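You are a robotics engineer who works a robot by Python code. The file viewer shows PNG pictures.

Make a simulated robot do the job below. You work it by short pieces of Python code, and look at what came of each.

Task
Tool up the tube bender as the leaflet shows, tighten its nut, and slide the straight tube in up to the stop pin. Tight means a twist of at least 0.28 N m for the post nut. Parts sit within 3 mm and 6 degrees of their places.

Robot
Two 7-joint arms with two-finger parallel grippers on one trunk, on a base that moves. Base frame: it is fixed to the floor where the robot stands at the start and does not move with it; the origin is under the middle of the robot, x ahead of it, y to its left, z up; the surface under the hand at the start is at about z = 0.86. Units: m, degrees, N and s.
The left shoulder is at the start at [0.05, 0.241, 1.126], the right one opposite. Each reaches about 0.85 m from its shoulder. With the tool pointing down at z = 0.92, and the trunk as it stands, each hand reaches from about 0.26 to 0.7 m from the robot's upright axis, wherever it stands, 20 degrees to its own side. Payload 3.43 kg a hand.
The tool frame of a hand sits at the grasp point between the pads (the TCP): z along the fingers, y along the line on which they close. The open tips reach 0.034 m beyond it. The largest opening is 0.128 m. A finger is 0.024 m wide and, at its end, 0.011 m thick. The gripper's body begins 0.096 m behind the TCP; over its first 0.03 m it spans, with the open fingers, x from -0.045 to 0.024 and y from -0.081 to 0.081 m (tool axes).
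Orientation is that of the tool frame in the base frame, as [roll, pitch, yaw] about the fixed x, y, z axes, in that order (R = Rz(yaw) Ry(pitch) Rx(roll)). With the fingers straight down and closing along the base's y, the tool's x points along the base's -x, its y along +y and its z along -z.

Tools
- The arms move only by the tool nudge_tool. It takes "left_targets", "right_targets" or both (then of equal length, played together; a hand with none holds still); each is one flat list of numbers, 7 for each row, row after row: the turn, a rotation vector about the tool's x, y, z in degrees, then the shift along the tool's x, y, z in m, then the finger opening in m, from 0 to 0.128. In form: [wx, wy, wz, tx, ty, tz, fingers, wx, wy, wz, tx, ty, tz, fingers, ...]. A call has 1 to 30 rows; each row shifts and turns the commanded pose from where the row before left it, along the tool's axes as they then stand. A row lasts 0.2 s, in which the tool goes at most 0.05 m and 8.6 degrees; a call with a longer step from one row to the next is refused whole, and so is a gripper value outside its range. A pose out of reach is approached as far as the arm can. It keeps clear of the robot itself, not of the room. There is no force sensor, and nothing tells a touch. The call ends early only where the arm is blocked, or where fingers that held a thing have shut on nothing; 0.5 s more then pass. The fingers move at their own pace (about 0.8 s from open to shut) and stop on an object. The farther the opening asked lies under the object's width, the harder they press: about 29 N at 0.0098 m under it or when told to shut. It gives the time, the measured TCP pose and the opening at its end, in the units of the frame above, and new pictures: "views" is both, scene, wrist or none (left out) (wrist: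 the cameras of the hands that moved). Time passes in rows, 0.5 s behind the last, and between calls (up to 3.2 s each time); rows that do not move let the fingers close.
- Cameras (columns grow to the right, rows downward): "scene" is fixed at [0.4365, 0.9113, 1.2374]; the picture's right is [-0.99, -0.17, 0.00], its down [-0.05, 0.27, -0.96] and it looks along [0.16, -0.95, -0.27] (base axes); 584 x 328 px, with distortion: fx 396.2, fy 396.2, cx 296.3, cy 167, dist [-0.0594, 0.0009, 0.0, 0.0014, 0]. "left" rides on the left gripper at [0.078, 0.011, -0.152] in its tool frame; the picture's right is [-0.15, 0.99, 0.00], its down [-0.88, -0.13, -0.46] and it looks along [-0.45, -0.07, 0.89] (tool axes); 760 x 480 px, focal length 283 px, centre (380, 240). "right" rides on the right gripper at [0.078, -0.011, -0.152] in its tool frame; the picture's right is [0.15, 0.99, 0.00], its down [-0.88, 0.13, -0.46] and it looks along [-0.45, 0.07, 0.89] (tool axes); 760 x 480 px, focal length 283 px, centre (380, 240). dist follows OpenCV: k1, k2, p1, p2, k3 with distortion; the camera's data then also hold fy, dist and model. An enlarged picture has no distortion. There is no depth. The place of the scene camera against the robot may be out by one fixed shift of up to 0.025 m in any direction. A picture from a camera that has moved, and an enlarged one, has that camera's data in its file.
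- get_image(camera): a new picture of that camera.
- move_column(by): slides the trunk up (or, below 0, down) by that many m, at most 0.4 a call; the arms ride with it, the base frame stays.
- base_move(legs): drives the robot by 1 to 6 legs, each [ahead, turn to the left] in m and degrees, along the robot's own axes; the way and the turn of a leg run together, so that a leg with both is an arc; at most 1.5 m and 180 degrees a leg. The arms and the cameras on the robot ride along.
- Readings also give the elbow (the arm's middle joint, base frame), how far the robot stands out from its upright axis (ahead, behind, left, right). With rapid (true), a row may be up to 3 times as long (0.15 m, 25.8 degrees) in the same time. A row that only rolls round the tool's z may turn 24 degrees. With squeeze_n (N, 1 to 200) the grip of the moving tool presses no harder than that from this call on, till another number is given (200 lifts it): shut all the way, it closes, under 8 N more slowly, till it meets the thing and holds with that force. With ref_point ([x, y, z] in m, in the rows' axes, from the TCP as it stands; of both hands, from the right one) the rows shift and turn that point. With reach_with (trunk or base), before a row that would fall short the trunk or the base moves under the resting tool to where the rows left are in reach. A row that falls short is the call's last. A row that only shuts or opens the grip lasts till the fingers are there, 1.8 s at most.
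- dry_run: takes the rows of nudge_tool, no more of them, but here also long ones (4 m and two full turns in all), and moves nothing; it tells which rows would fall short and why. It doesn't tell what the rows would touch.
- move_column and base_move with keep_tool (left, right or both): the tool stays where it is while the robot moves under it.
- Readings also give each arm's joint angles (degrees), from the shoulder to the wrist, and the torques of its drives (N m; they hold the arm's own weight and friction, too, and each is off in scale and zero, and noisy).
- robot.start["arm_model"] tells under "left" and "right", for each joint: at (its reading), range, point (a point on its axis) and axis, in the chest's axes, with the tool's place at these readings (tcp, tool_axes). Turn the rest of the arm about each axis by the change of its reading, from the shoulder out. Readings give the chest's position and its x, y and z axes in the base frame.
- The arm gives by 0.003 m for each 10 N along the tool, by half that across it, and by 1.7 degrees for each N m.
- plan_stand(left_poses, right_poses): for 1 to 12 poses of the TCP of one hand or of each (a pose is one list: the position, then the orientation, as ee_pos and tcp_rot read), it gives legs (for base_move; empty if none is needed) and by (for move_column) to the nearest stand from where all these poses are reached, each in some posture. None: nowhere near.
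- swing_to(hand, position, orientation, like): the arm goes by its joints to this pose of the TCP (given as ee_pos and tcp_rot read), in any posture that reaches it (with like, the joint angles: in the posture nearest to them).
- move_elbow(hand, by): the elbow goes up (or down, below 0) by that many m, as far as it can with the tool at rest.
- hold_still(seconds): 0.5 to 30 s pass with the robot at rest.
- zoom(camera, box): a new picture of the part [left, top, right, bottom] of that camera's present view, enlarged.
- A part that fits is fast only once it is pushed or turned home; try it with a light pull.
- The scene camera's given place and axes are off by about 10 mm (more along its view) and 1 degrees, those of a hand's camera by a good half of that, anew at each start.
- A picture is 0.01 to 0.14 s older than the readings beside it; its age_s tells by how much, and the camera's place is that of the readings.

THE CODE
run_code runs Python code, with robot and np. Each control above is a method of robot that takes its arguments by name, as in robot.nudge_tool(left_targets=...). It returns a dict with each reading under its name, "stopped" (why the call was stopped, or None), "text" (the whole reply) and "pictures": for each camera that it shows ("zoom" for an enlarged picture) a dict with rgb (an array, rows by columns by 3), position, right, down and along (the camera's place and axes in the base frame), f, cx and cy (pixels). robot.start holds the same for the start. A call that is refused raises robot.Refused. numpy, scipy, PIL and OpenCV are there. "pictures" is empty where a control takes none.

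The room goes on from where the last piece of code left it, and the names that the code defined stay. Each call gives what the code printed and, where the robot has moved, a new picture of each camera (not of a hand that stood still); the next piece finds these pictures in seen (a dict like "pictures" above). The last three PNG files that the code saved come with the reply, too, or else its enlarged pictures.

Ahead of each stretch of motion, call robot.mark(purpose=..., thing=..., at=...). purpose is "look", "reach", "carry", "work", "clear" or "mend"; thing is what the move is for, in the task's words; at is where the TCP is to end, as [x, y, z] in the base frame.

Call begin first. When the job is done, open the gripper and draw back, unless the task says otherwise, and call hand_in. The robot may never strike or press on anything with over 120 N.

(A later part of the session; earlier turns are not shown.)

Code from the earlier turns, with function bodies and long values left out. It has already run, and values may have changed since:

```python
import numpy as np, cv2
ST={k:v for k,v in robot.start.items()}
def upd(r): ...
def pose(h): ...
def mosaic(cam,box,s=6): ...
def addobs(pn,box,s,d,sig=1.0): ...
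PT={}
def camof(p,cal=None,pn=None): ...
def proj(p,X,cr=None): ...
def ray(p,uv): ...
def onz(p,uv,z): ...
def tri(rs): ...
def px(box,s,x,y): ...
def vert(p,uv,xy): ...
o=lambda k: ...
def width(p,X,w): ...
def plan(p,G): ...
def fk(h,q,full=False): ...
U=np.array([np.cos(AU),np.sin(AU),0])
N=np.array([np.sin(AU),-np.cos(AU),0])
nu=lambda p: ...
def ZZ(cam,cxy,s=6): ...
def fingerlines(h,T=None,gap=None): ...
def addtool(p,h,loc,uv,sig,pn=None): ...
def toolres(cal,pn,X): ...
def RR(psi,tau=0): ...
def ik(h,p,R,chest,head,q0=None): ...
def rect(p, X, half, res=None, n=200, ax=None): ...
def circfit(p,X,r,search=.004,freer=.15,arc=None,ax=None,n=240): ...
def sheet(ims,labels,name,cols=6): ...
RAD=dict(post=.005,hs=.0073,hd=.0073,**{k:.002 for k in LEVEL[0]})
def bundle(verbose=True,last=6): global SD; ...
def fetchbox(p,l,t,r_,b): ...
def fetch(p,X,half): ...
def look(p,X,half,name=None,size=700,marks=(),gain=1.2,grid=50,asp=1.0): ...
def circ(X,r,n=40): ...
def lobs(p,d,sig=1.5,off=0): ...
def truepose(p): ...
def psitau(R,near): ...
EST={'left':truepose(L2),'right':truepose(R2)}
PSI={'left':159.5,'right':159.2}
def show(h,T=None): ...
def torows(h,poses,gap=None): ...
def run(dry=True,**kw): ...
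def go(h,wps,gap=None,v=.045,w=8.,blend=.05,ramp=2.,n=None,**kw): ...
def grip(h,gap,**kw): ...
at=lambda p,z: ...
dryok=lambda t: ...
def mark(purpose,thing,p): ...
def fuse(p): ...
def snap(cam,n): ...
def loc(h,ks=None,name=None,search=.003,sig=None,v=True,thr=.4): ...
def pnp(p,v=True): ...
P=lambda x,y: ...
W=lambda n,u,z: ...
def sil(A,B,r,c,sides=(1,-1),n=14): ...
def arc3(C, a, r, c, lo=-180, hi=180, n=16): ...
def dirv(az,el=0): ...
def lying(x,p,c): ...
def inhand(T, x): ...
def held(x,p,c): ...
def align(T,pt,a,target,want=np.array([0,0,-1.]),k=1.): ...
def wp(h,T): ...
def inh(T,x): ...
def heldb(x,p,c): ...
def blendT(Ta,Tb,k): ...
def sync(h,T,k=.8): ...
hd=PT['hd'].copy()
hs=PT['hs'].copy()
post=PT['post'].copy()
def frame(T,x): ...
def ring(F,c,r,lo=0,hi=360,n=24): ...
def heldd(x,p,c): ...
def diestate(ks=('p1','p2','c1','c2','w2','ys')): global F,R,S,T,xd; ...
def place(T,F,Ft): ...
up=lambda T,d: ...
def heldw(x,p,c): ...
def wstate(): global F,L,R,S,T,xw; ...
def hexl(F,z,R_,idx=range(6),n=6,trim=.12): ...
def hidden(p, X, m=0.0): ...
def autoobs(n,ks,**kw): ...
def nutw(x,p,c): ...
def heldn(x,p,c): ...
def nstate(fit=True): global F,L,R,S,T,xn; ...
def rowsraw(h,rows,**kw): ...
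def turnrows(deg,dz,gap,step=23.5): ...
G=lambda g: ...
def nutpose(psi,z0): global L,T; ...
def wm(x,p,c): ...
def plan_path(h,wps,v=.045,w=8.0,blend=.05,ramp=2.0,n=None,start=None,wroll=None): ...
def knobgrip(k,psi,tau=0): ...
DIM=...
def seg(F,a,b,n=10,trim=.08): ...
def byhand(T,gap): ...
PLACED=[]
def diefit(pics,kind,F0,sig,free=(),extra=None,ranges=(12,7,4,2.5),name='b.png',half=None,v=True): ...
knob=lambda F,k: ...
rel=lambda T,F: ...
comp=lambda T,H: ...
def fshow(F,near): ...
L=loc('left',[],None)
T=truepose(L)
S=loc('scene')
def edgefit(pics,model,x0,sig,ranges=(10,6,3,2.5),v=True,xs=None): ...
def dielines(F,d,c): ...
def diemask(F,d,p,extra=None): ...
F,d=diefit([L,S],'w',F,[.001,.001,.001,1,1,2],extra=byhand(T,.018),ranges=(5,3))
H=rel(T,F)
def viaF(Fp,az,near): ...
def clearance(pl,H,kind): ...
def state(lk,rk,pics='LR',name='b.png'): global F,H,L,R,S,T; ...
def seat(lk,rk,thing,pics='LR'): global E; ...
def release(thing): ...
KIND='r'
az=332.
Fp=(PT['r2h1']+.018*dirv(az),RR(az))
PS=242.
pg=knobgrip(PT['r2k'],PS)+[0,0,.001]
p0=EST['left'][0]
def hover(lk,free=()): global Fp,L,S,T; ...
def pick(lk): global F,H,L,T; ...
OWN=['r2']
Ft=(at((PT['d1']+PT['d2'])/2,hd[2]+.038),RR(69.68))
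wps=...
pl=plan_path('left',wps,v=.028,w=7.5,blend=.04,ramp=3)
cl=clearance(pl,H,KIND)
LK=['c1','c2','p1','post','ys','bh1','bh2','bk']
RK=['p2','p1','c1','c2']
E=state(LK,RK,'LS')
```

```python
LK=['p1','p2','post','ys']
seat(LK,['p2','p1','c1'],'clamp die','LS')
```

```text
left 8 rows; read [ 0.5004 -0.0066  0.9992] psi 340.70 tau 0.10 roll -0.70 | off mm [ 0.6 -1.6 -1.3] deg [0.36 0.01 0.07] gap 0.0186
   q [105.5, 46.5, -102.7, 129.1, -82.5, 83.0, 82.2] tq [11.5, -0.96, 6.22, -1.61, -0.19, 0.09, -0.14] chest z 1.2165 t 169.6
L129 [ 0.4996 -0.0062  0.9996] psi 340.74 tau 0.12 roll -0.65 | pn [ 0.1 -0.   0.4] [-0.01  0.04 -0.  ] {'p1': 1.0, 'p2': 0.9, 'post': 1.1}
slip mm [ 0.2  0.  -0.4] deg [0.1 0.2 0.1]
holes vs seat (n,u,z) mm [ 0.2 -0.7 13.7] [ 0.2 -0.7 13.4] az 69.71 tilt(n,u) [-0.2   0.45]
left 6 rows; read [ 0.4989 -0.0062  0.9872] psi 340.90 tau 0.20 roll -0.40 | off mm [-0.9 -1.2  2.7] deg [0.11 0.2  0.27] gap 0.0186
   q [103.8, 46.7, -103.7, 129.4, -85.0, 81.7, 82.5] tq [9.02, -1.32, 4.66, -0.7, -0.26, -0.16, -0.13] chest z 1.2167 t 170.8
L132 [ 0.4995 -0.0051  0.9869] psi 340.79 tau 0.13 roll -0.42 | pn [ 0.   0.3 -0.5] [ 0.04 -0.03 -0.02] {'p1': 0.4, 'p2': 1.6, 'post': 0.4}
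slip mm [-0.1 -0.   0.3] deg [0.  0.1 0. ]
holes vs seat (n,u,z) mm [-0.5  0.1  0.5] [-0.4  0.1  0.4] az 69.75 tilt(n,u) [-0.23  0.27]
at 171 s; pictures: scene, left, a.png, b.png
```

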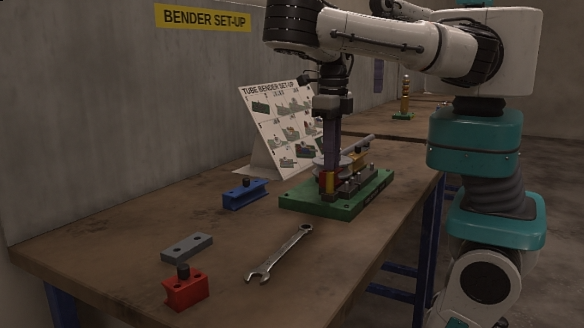

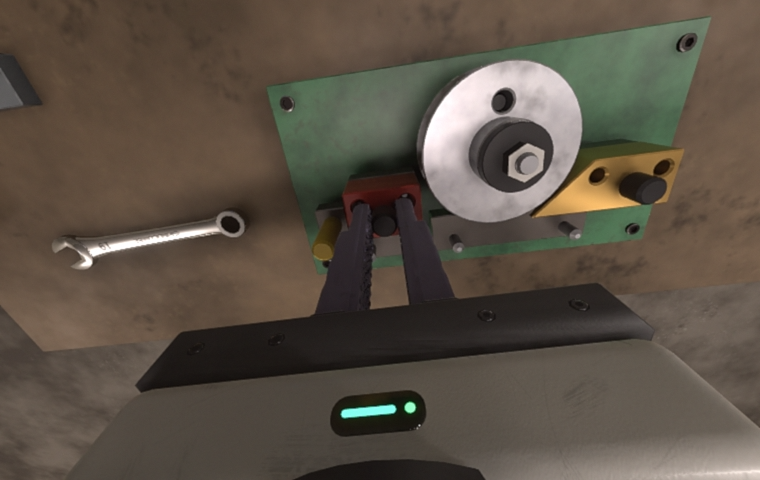

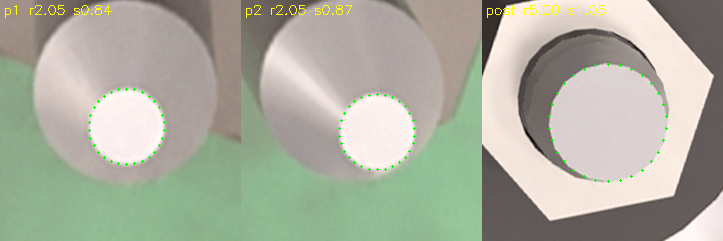

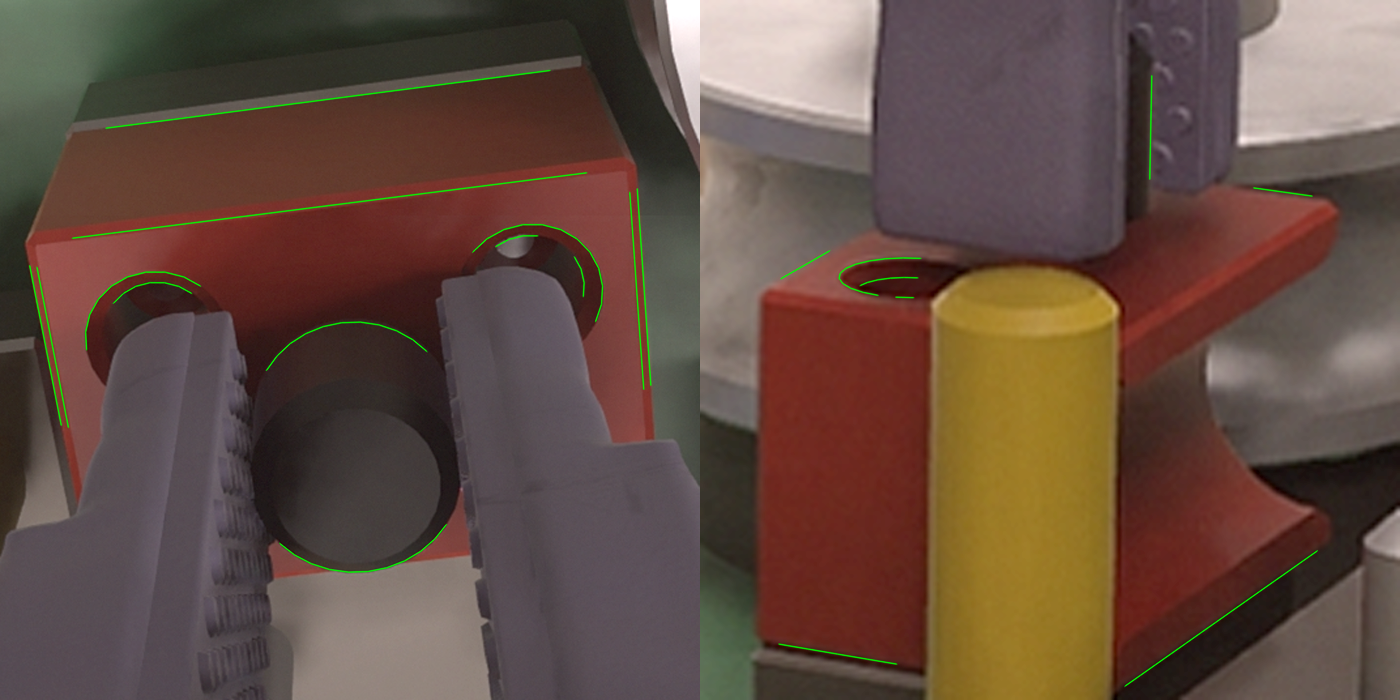

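```python
release('clamp die'); PLACED.append((Ft,dict(DIM['r'])))
for k in('r2k','r2h1','r2h2'): RAD.pop(k)
v=PT['r1k']-PT['r1h1']; az=(np.degrees(np.arctan2(v[1],v[0]))+np.degrees(np.arctan2(8,18))+180)%360; print(az)
Fp=(PT['r1h1']-.018*dirv(az),RR(az)); print(knob(Fp,'r')-PT['r1k'])
PS=az+90; pg=knobgrip(PT['r1k'],PS)
mark('reach','clamp die',pg)
p0=EST['left'][0]
r=go('left',[(at(p0,1.04),340,0),(pg+[0,0,.085],PS,0),(pg+[0,0,.029],PS,0)],v=.042,blend=.035)
hover(['r1k','r1h1'])
```

```text
left 2 rows; read [ 0.4989 -0.0061  0.9849] psi 340.90 tau 0.20 roll -0.40 | off mm [-0.9 -1.1 -1.6] deg [0.11 0.2  0.27] gap 0.0355
   q [103.6, 46.5, -103.7, 129.4, -85.1, 81.6, 82.8] tq [10.11, -1.63, 4.8, -0.8, -0.22, 0.2, -0.06] chest z 1.2165 t 171.6
237.86771399690826
[ 0.0002  0.0001 -0.0006]
left 16 rows; read [0.6855 0.4231 0.9645] psi 328.10 tau 0.10 roll -0.10 | off mm [-1.1 -1.9 -0.2] deg [0.14 0.03 0.23] gap 0.0355
   q [95.7, 90.0, -98.5, 78.3, -89.6, 87.3, -23.0] tq [6.36, -1.25, 5.91, -0.32, -0.25, 0.08, -0.03] chest z 1.216 t 175.3
L135 [0.6845 0.4237 0.9654] psi 328.06 tau 0.11 roll -0.14 | pn [-0.5  0.2  0.2] [0.   0.01 0.  ] {'r1k': 1.1}
edgefit [ 0.0002  0.     -0.0001 -0.0073 -0.0049 -0.6397] med res 0.51
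az 238.51 tilt(n,u) [-0.01  0.01] err [  1.5986   2.0238 -30.1817]
at 175 s; pictures: scene, left, a.png, b.png
```

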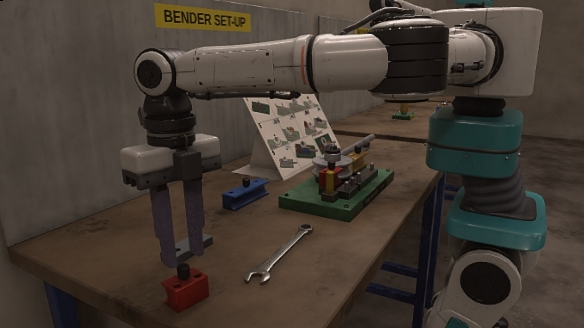

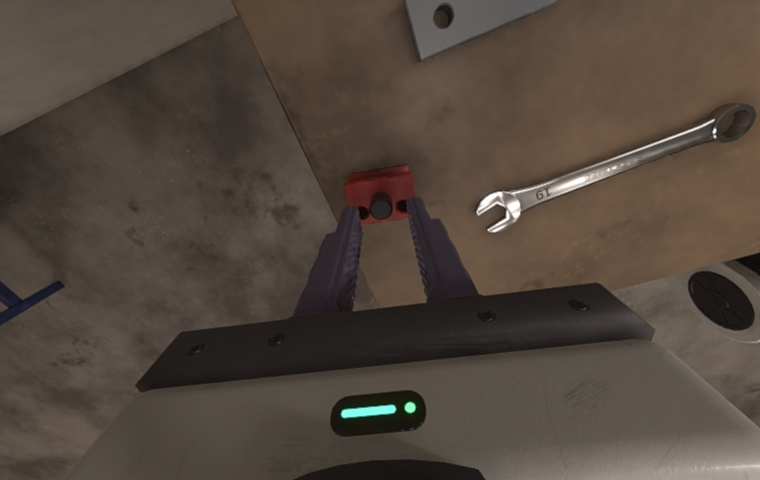

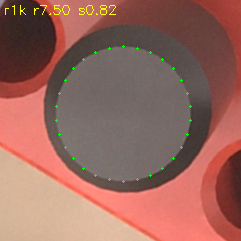

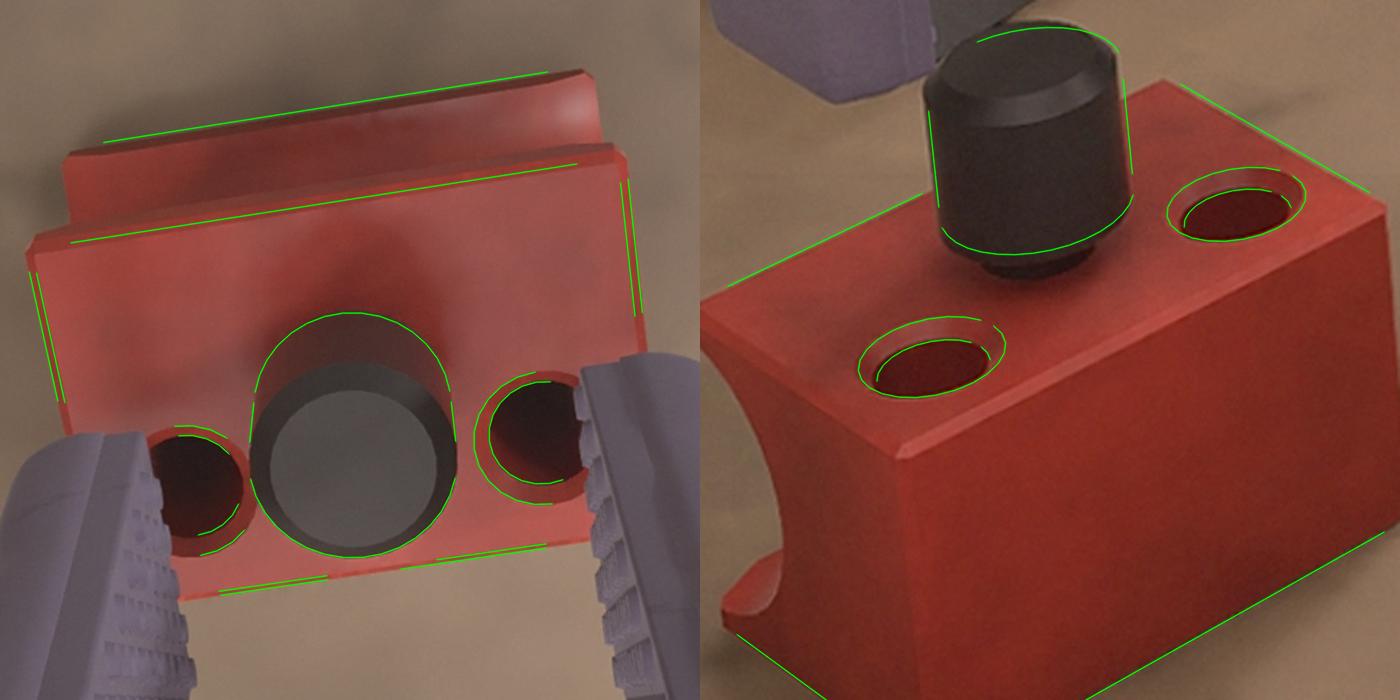

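```python
def clearance(pl,H,kind):
    d=DIM[kind]; g=np.array([[x,y,.038] for x in np.linspace(d['x0'],d['x2'],24) for y in np.linspace(d['f'],d['b'],6)]); out=[]
    obst=[(post,.054,.948),(post,.022,.977),(post,.011,.991),(hs,.009,.96)]+[(Fd[0]+Fd[1]@[0,-.008,0],.0095,.97) for Fd,_ in PLACED]
    for q,Q,_ in pl:
        Fq=comp((q,Q),H); P_=Fq[0]+g@Fq[1].T
        out.append(min(np.hypot(np.maximum(np.linalg.norm(P_[:,:2]-cc[:2],axis=1)-rr,0),np.maximum(P_[:,2]-z1,0)).min() for cc,rr,z1 in obst))
    return np.round(np.array(out)*1e3)
OWN=['r1']; pick(['r1k'])
Ft=(at((PT['c1']+PT['c2'])/2,hd[2]+.038),RR(249.68))
mark('carry','clamp die',place(T,F,Ft)[0]); sync('left',T,.5)
wps=[viaF(F[0]+[0,0,.075]-.01*U,239,329),viaF(Ft[0]+W(0,.09,.078),248,338),viaF(Ft[0]+W(-.002,0,.074),249.68,340),viaF(Ft[0]+W(-.002,0,.044),249.68,340)]
pl=plan_path('left',wps,v=.033,w=7.5,blend=.04,ramp=3); cl=clearance(pl,H,KIND); print(cl); assert cl.min()>8
run(left=(pl,None))
E=state(LK,['p2','p1','c1'],'LS')
```

```text
left 6 rows; read [0.689  0.4254 0.9356] psi 328.10 tau 0.20 roll -0.10 | off mm [2.3 0.3 0.4] deg [0.19 0.12 0.23] gap 0.0297
   q [92.2, 88.8, -100.6, 76.6, -88.2, 81.9, -23.7] tq [6.05, -1.4, 5.53, -0.72, -0.1, 0.09, -0.11] chest z 1.216 t 176.7
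L137 [0.6876 0.4251 0.9358] psi 328.08 tau 0.17 roll -0.14 | pn [-0.6 -0.2  0.1] [-0.  0.  0.] {'r1k': 1.0}
err [-1.1149 -0.2144 -0.6587]
left 2 rows; read [0.6886 0.4258 0.9352] psi 327.70 tau -0.10 roll 0.00 | off mm [ 1.7  0.6 -0.1] deg [-0.05 -0.08 -0.17] gap 0.0184
   q [92.0, 89.1, -100.5, 76.6, -87.8, 81.7, -24.4] tq [5.09, -0.52, 4.81, -0.89, -0.02, 0.64, -0.12] chest z 1.216 t 177.7
L138 no marks [0.6881 0.4255 0.9353] psi 327.70 tau -0.13 roll 0.12
knob in tool [-1.0167  0.6884 16.1306] az 238.80 tilt(n,u) [ 0.11 -0.03]
[381. 379. 375. 355. 324. 292. 260. 228. 196. 164. 132. 100.  70.  42.  26.  26.  19.  14.  12.  12.]
left 20 rows; read [0.4621 0.0105 1.0293] psi 338.40 tau -0.20 roll 0.10 | off mm [ 0.6  0.5 -0.3] deg [-0.05 -0.18 -0.18] gap 0.0184
   q [102.0, 49.9, -90.7, 137.3, -78.7, 90.0, 86.3] tq [10.06, -1.72, 5.51, -2.08, -0.16, 0.12, -0.07] chest z 1.2161 t 182.1
L139 [0.4612 0.0104 1.0296] psi 338.44 tau -0.15 roll 0.08 | pn [-0.5 -0.3 -0.4] [0.   0.02 0.04] {'p1': 0.3, 'p2': 0.3, 'post': 0.8, 'ys': 1.9}
slip mm [ 0.1 -0.7 -0. ] deg [ 0.1 -1.6  0.5]
holes vs seat (n,u,z) mm [-2.3  2.2 43.5] [-1.9  2.2 44.5] az 249.06 tilt(n,u) [0.27 1.67]
at 182 s; pictures: scene, left, a.png, b.png
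```

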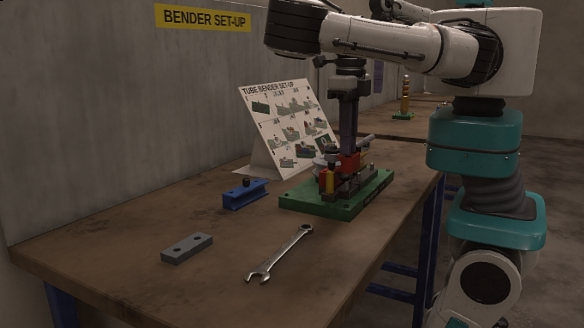

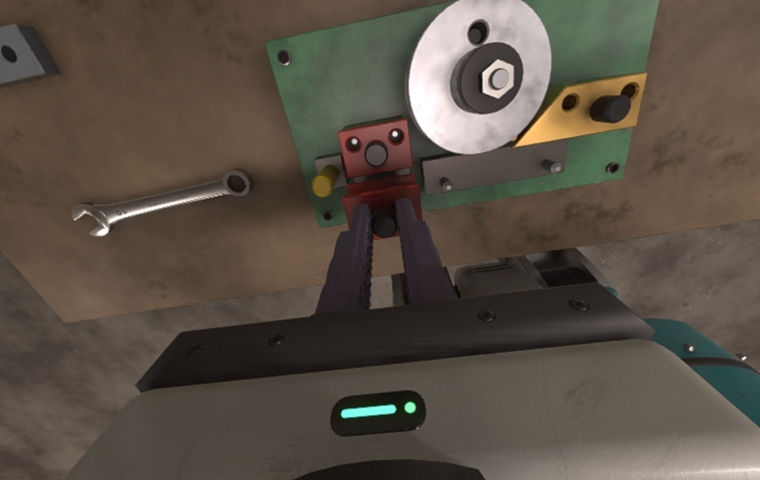

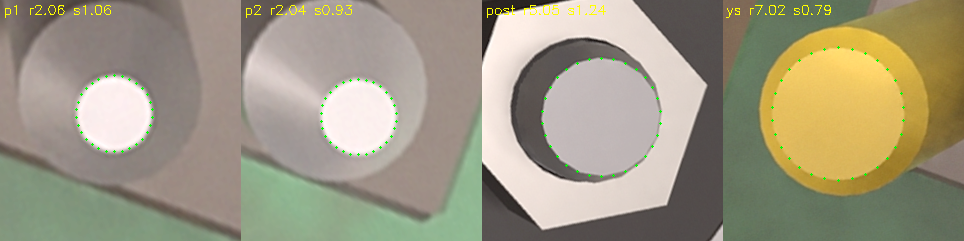

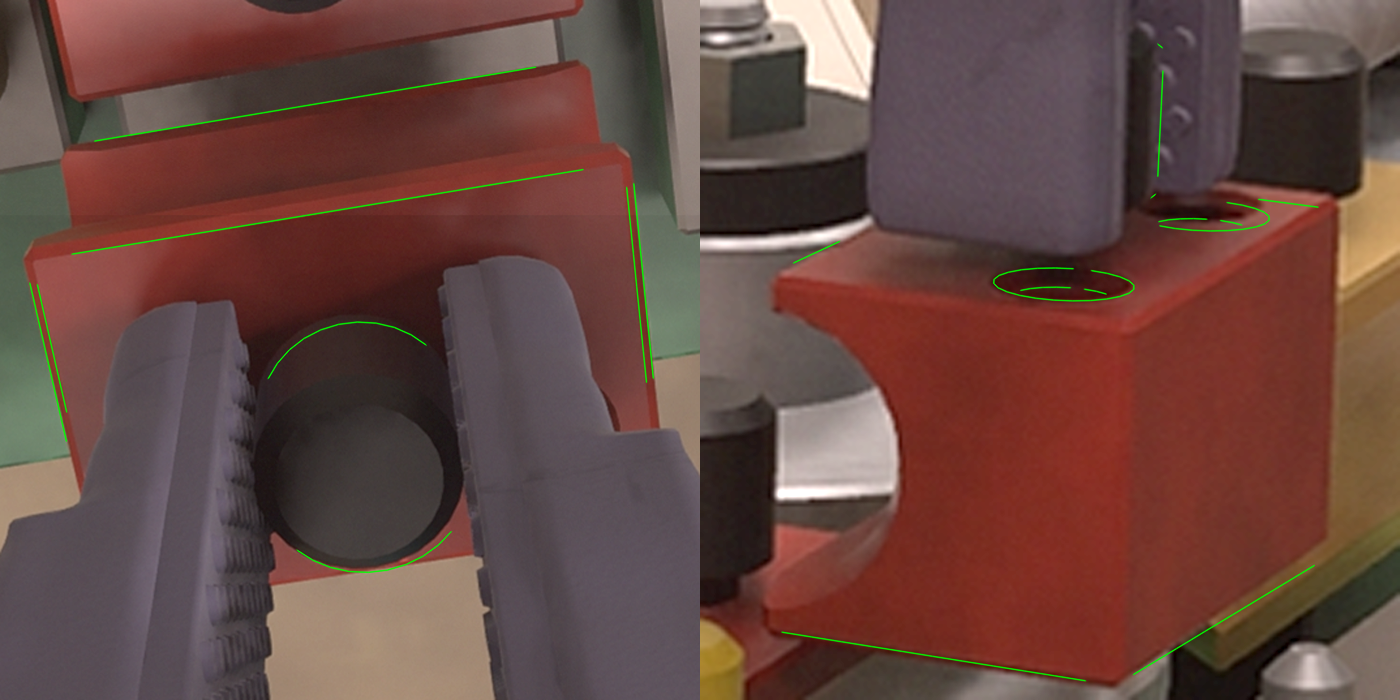

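```python
Rl=RR(249.1); K=T[0]+T[1]@[-.0005,0,.0163]; F0=(K-Rl@[0,-.008,-.022],Rl); ex=byhand(T,.018)
F,_=diefit([L,S],KIND,F0,[.0007,.0007,.0005,.15,.15,1],extra=ex,ranges=(7,4,3),name=None)
F,_=diefit([L,S],KIND,F,[.0007,.0007,.0005,.5,.5,1],extra=ex,ranges=(3,))
H=rel(T,F); print('knob in tool',T[1].T@(knob(F,KIND)-T[0])*1e3,fshow(F,250),[np.round(nu(F[0]+F[1]@[s*.018,0,.038]-(Ft[0]+Ft[1]@[s*.018,0,.038]))*1e3,1) for s in(1,-1)])
Fi,_=diefit([L],'r',PLACED[1][0],[.0007,.0007,.0001,.05,.05,1],ranges=(4,3),name=None); print('inner die',nu(Fi[0]-PLACED[1][0][0])*1e3,fshow(Fi,70))
```

```text
edgefit [-0.0001  0.0001 -0.0008  0.07    0.0623 -0.4451] med res 0.41
edgefit [ 0.      0.     -0.      0.1474  0.0853 -0.0106] med res 0.40
knob in tool [-0.78   -0.1889 15.4807] az 249.56 tilt(n,u) [ 0.22 -0.15] [array([-2. ,  1. , 44.7]), array([-1.9,  1. , 44.6])]
edgefit [-0.0001 -0.0006  0.      0.0035  0.0068 -0.0654] med res 0.59
inner die [-0.556  -0.1462 -0.0357] az 69.75 tilt(n,u) [-0.    0.01]
at 182 s; pictures: b.png
```

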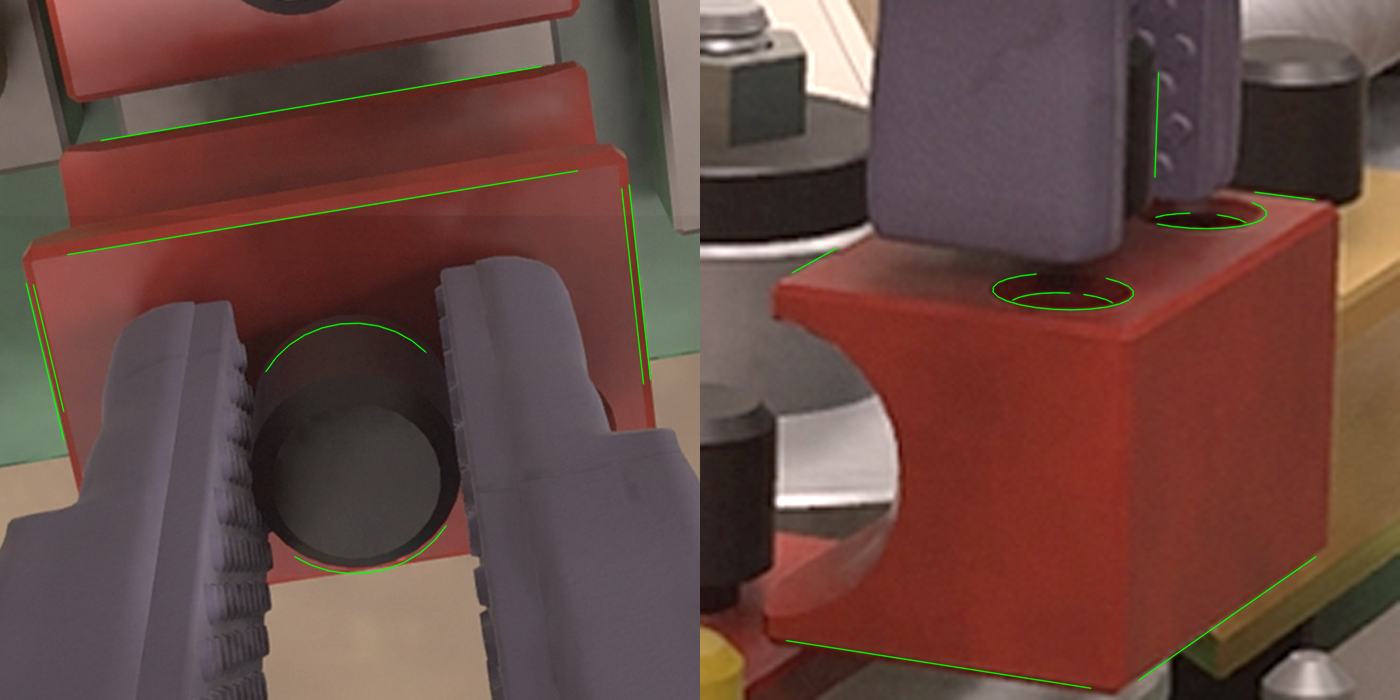

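```python
def seat2(lk,rk,thing,off,pics='LS'):
    global E
    sync('left',T,.7); Tt=place(T,F,Ft); z0=F[0][2]-Ft[0][2]; sh=lambda d,z:wp('left',(Tt[0]+W(d,0,z),Tt[1]))
    go('left',[sh(off[0],.032),sh(off[1],.023),sh(off[1],.014)],v=.005,blend=.003)
    E=state(lk,rk,pics)
    if abs(E[:,2].mean()-14)<2.5:
        mark('work',thing,Tt[0])
        go('left',[sh(off[1],-.002)],v=.005)
        E=state(lk,rk,pics)
seat2(LK,['p2','p1'],'clamp die',(-.0022,-.0006))
```

```text
left 9 rows; read [0.4626 0.009  0.9958] psi 338.60 tau -0.10 roll -0.00 | off mm [ 0.3  0.3 -3.1] deg [-0.12 -0.13  0.04] gap 0.0184
   q [97.8, 49.5, -93.9, 137.8, -85.2, 87.6, 87.2] tq [9.07, -1.3, 4.72, -0.3, 0.54, 0.19, -0.1] chest z 1.2161 t 184.2
L142 [0.4618 0.0089 0.9977] psi 338.60 tau -0.11 roll 0.05 | pn [-0.5 -0.3  0.7] [0.02 0.01 0.04] {'p1': 0.6, 'p2': 0.4, 'post': 1.2, 'ys': 1.9}
slip mm [-0.3  0.1  0.3] deg [-1.6  0.8 -0.3]
holes vs seat (n,u,z) mm [-2.2 -0.7 12.7] [-2.4 -0.7 12.1] az 250.01 tilt(n,u) [-1.42 -0.89]
left 6 rows; read [0.4621 0.0083 0.9853] psi 338.50 tau 0.20 roll -0.00 | off mm [-0.2 -0.4  2.4] deg [-0.01  0.15 -0.06] gap 0.0184
   q [97.0, 49.3, -96.3, 137.6, -87.5, 86.0, 87.0] tq [6.63, -1.45, 3.34, -0.11, 0.38, -0.52, -0.14] chest z 1.2166 t 185.5
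L145 [0.4618 0.0087 0.9853] psi 338.55 tau 0.16 roll -0.02 | pn [ 0.4  0.4 -0.3] [0.03 0.01 0.02] {'p1': 0.4, 'p2': 0.6, 'post': 0.9, 'ys': 0.7}
slip mm [ 0.   0.  -0.1] deg [-0.6 -1.1  0.2]
holes vs seat (n,u,z) mm [-2.8 -0.1  0.1] [-2.9 -0.1  0.3] az 249.76 tilt(n,u) [-2.28  0.26]
at 186 s; pictures: scene, left, a.png, b.png
```

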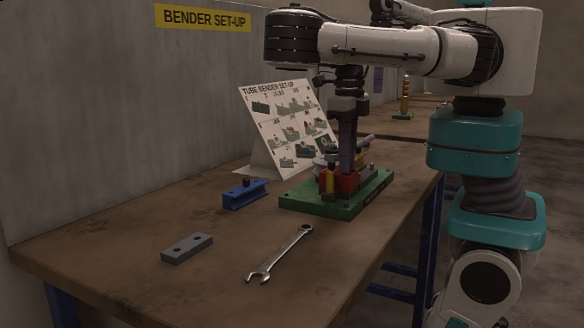

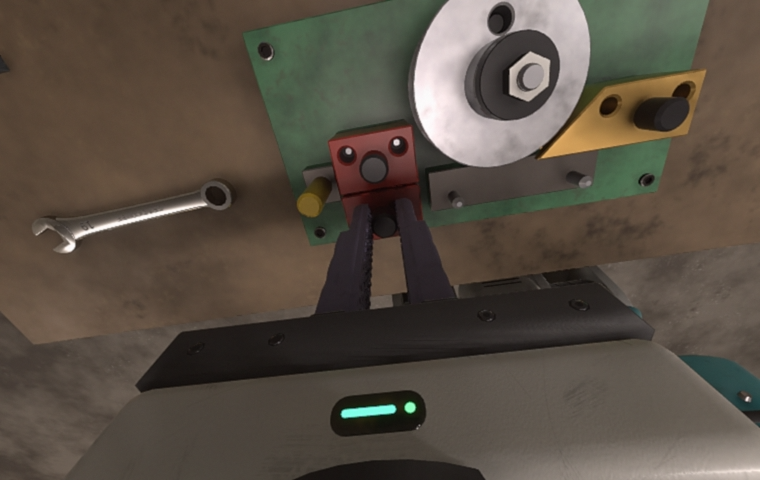

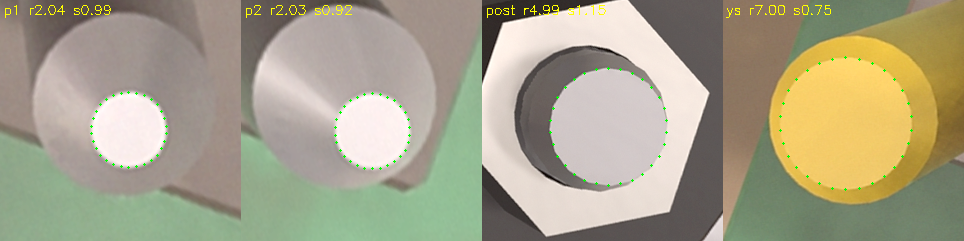

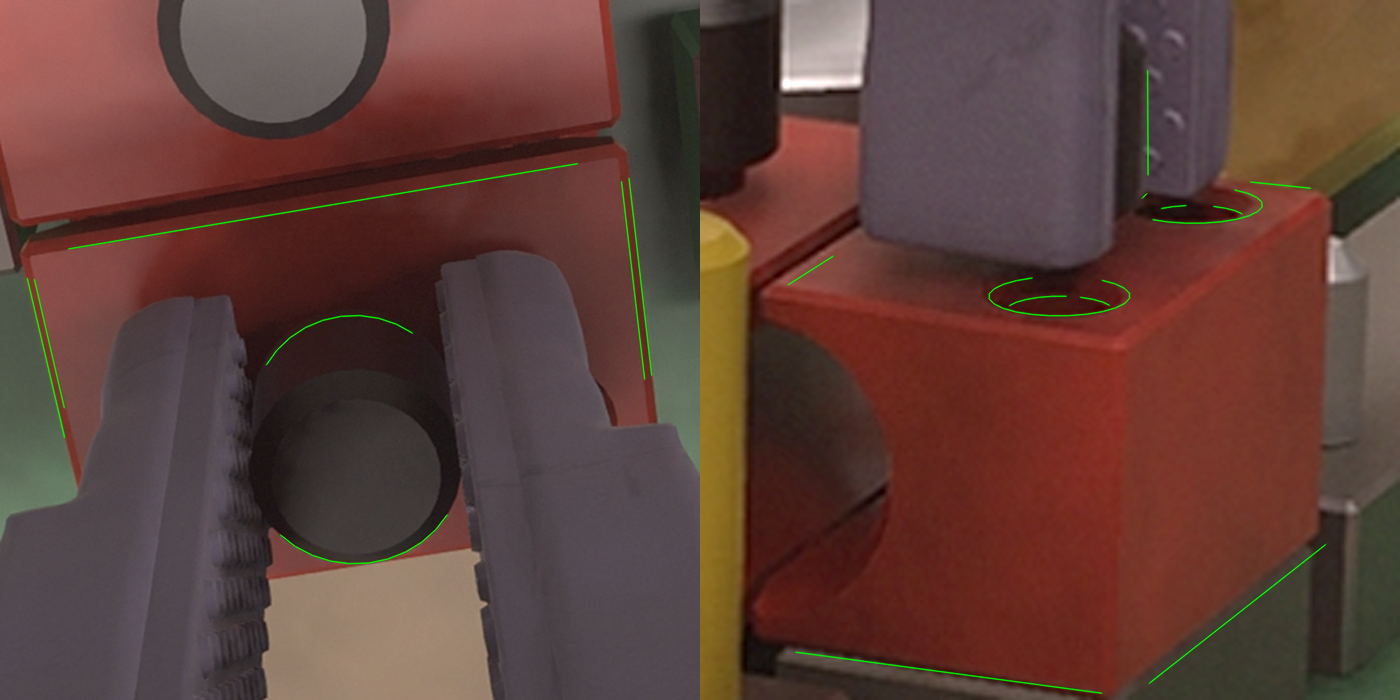

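```python
release('clamp die'); PLACED.append((Ft,dict(DIM['r'])))
KIND='b'; v=PT['bh2']-PT['bh1']; az=np.degrees(np.arctan2(v[1],v[0])); print(az)
Fp=((PT['bh1']+PT['bh2'])/2,RR(az)); print(knob(Fp,'b')-PT['bk'])
PS=az+270; pg=knobgrip(PT['bk'],PS)
mark('reach','pressure die',pg)
p0=EST['left'][0]
r=go('left',[(at(p0,1.045),338,0),(at(pg,1.03),PS,0),(pg+[0,0,.029],PS,0)],v=.04,blend=.035)
hover(['bk','bh1','bh2','post'],('x0','x1','x2','f','b'))
R=loc('right',['p1','p2','post'])
for i in (1,2):
    keep=PLACED[:]; Fd=keep[i][0]; PLACED[:]=[q for j,q in enumerate(keep) if j!=i]
    Fi,_=diefit([S,R],'r',Fd,[.0007,.0007,.0007,.5,.5,1],ranges=(4,3),extra=byhand(T,.036),name='c.png',v=False); PLACED[:]=keep
    print('clamp',i,nu(Fi[0]-Fd[0])*1e3,fshow(Fi,180))
```

```text
left 2 rows; read [0.4603 0.0087 0.9814] psi 338.50 tau 0.30 roll -0.00 | off mm [-2.  -0.  -3.5] deg [ 0.02  0.24 -0.06] gap 0.0355
   q [96.8, 49.3, -96.5, 137.7, -87.8, 85.8, 87.2] tq [9.32, -1.09, 4.51, -0.56, -0.19, 0.15, -0.05] chest z 1.2163 t 186.3
67.4034656543255
[-0.  0.  0.]
left 11 rows; read [0.7095 0.0076 0.9633] psi 337.50 tau 0.20 roll -0.20 | off mm [-1.   1.5 -1. ] deg [0.26 0.11 0.1 ] gap 0.0355
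   q [92.6, 42.0, -97.1, 84.1, -87.5, 85.2, 39.8] tq [14.26, -0.37, 5.8, -0.34, -0.14, 0.07, -0.03] chest z 1.2162 t 189.0
L148 [0.7094 0.0069 0.9628] psi 337.50 tau 0.19 roll -0.18 | pn [ 0.1 -0.2 -0.1] [-0. -0. -0.] {'bk': 0.6, 'bh1': 0.2, 'bh2': 0.3}
edgefit [ 0.      0.0001 -0.0001 -0.0095 -0.0056 -0.0355 -0.0699  0.0706  0.0705 -0.0276  0.0119] med res 0.32
az 67.44 tilt(n,u) [ 0.01 -0.01] err [  1.2951  -0.3845 -27.4178]
R150 [ 0.3826 -0.4061  1.1304] psi 174.97 tau 0.11 roll -0.28 | pn [0.6 0.  0.4] [ 0.05 -0.04 -0.04] {'p1': 0.3, 'p2': 0.3, 'post': 0.1}
clamp 1 [-0.4353 -0.4092  0.0392] az 69.59 tilt(n,u) [ 0.23 -0.18]
clamp 2 [-0.4375 -0.3359  0.1661] az 249.82 tilt(n,u) [-0.13 -0.15]
at 189 s; pictures: scene, left, a.png, b.png, c.png
```

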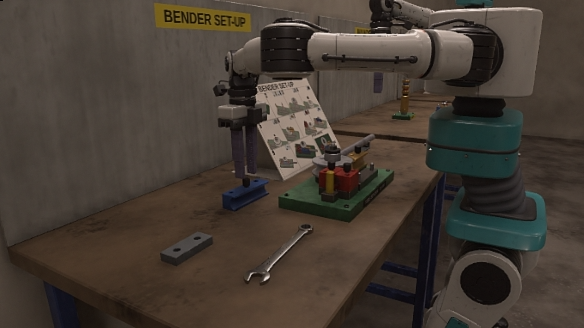

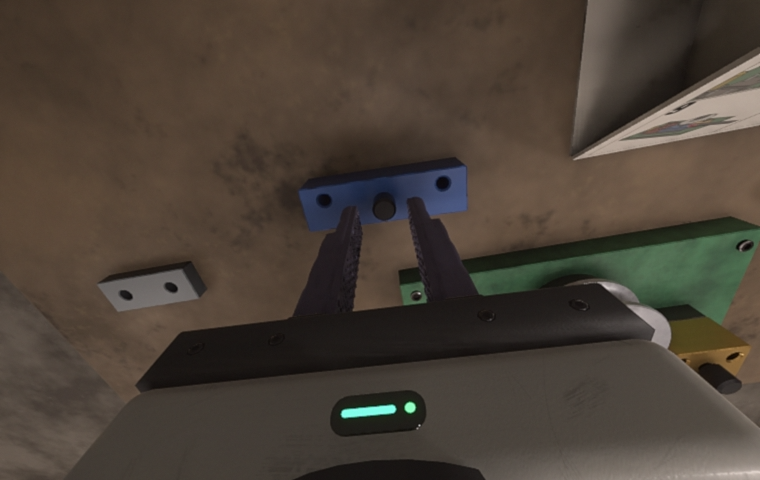

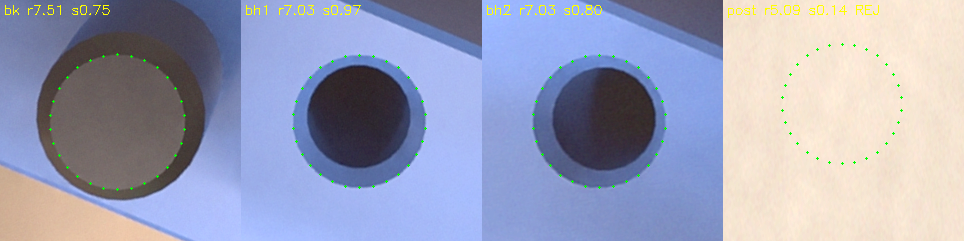

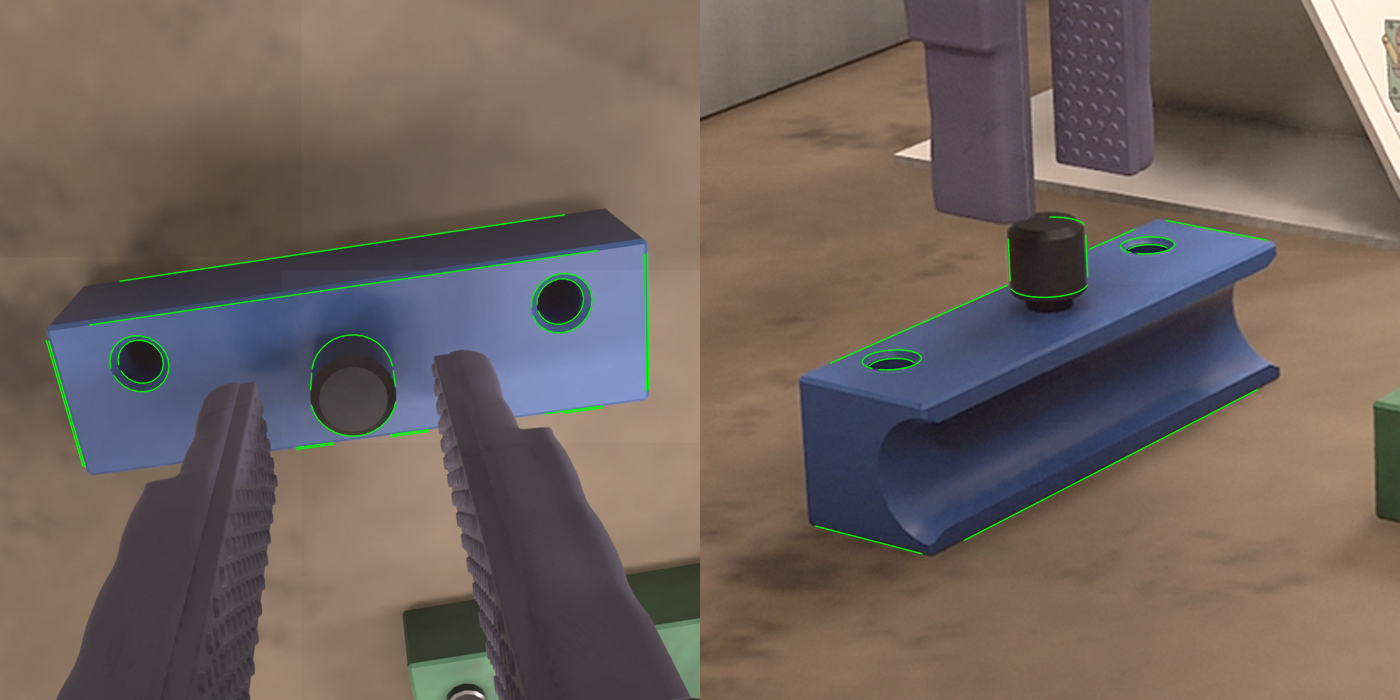

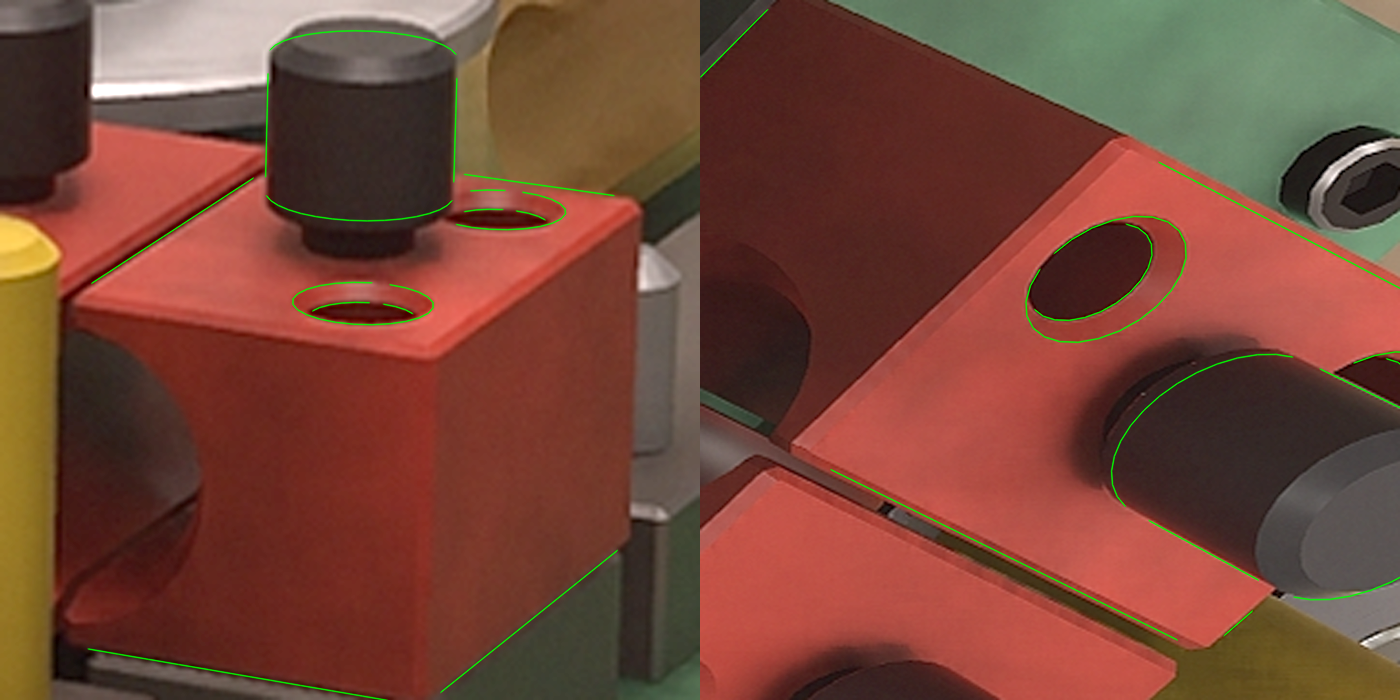

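```python
DIM['b'].update(x0=-.07,x1=.07,x2=.07,f=-.0275,b=.012)
OWN=['bk','bh']; pick(['bk','bh1','bh2'])
Ft=(at((PT['p1']+PT['p2'])/2,hd[2]+.038),RR(249.68))
mark('carry','pressure die',place(T,F,Ft)[0]); sync('left',T,.5)
go('left',[(EST['left'][0]+[0,0,.025],PS,0)],v=.01)
E=state([],['p2','p1'],'LS')
```

```text
left 5 rows; read [0.7111 0.0056 0.9353] psi 337.50 tau 0.10 roll 0.40 | off mm [ 0.6 -0.5 -0.1] deg [-0.33  0.25  0.1 ] gap 0.0294
   q [89.7, 41.7, -97.7, 83.3, -89.0, 82.0, 39.5] tq [13.8, -0.19, 5.91, -0.21, -0.24, 0.05, -0.05] chest z 1.2161 t 190.3
L151 [0.7108 0.0055 0.9354] psi 337.51 tau 0.00 roll 0.36 | pn [-0.3 -0.2 -0.2] [-0.  0. -0.] {'bk': 0.8, 'bh1': 1.0, 'bh2': 0.8}
err [-0.4573  0.4672  0.0046]
left 1 rows; read [0.7112 0.006  0.935 ] psi 337.50 tau 0.10 roll 0.30 | off mm [ 0.4  0.5 -0.4] deg [-0.24  0.21  0.1 ] gap 0.0185
   q [89.7, 41.7, -97.8, 83.3, -89.1, 82.0, 39.6] tq [14.82, -1.23, 6.07, -0.52, 0.04, 0.03, -0.08] chest z 1.2161 t 191.1
L152 no marks [0.7111 0.0061 0.9354] psi 337.53 tau 0.00 roll 0.26
knob in tool [-0.4515 -0.0137 15.7195] az 67.45 tilt(n,u) [ 0.04 -0.02]
left 5 rows; read [0.7103 0.0052 0.9609] psi 337.50 tau 0.20 roll 0.10 | off mm [-0.7 -0.6  0.5] deg [-0.02  0.22  0.1 ] gap 0.0185
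   q [92.1, 41.8, -96.6, 83.9, -87.8, 85.1, 39.9] tq [21.28, -0.08, 10.16, -0.67, -0.23, 0.09, -0.07] chest z 1.2156 t 193.1
L153 no marks [0.7096 0.0051 0.9608] psi 337.47 tau 0.19 roll 0.10
slip mm [ 0.2 -0.  -0.3] deg [ 0. -0.  0.]
holes vs seat (n,u,z) mm [250.4 293.1 -24. ] [246.4  93.1 -24.2] az 427.38 tilt(n,u) [-0.19  0.15]
at 193 s; pictures: scene, left, b.png
```

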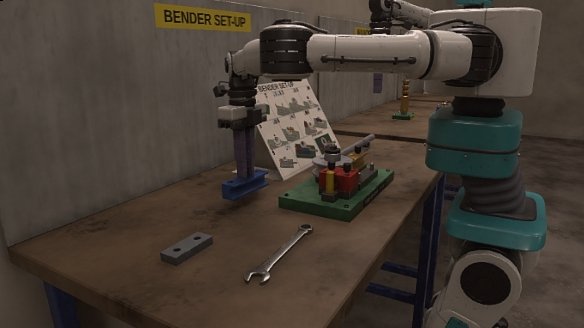

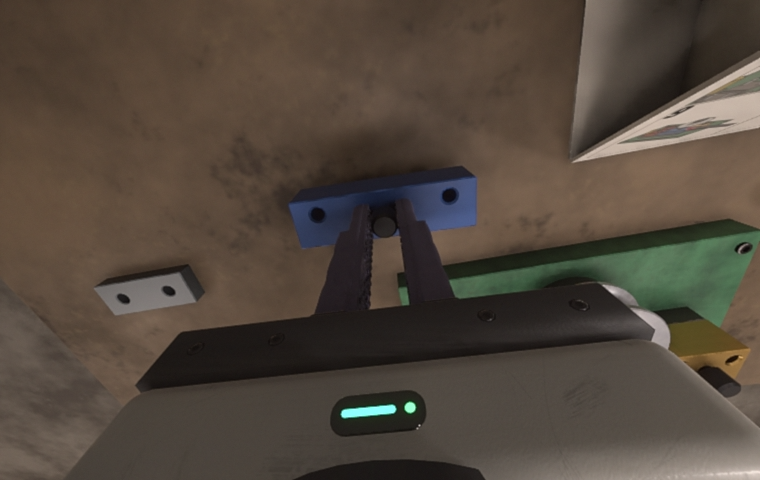

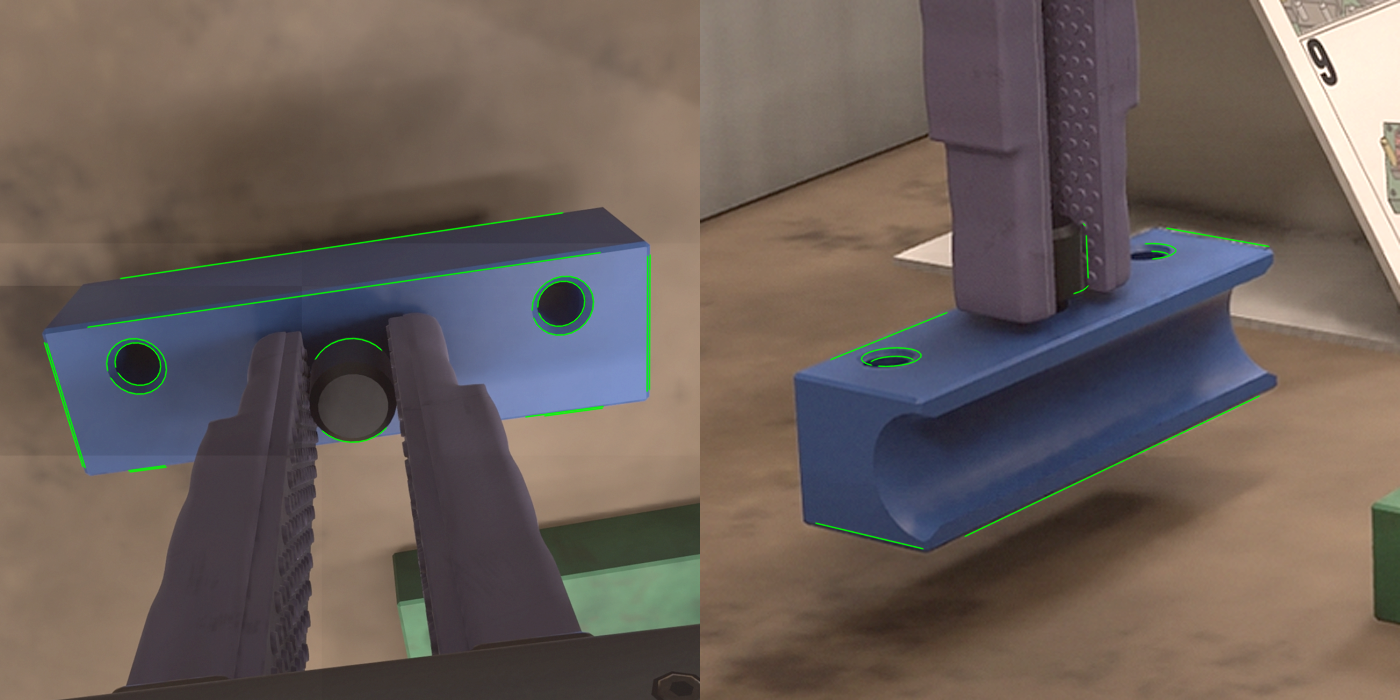

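```python
sync('left',T,.4)
wps=[viaF(W(.64,.235,1.04),392,302),viaF(at(Ft[0],1.05)+W(0,.03,0),262,172),viaF(at(Ft[0],1.032)-.002*N,249.68,160),viaF(Ft[0]+W(-.002,0,.044),249.68,160)]
pl=plan_path('left',wps,v=.028,w=8.2,blend=.05,ramp=3); cl=clearance(pl,H,KIND); print(len(pl),cl); assert cl.min()>5 and len(pl)<=30
run(left=(pl,None))
LK=['post','ys','c1','d1','w2']
RAD['wk2']=.0075
for i,k in ((0,'kw'),(1,'ki'),(2,'ko')): RAD[k]=.0075
R=loc('right',['p2','post'],v=False)
PT['kw']=knob(PLACED[0][0],'w')+W(.0005,-.0002,0); PT['ki']=knob(PLACED[1][0],'r')+W(-.0005,-.0003,0); PT['ko']=knob(PLACED[2][0],'r')+W(-.0004,-.0003,0)
LK=['post','ys','kw','ki','ko']
E=state(LK,['p2','post','kw'],'LS')
```

```text
26 [112. 106.  97.  88.  84.  82.  75.  69.  60.  49.  41.  36.  37.  37.  38.  27.  18.  19.  19.  20.  32.  37.  26.  14.  11.   6.]
left 26 rows; read [ 0.4219 -0.0934  1.0288] psi 160.00 tau 0.20 roll 0.30 | off mm [-0.   1.1 -0.1] deg [-0.02 -0.21  0.24] gap 0.0185
   q [94.6, 24.1, -83.7, 126.3, -81.9, 94.5, -76.7] tq [14.54, 0.25, 8.58, -1.76, -0.11, 0.2, -0.1] chest z 1.2156 t 198.9
L157 [ 0.4221 -0.0937  1.029 ] psi 160.08 tau 0.17 roll 0.26 | pn [ 0.2  0.  -0.3] [-0.02  0.01  0.01] {'ys': 1.4, 'ki': 3.2, 'ko': 2.1}
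slip mm [ 0.   0.  -0.1] deg [ 0.  -0.1 -0.1]
holes vs seat (n,u,z) mm [-1.5  0.9 44.1] [-2.2  0.9 44.3] az 250.07 tilt(n,u) [0.19 0.11]
at 199 s; pictures: scene, left, a.png, b.png
```

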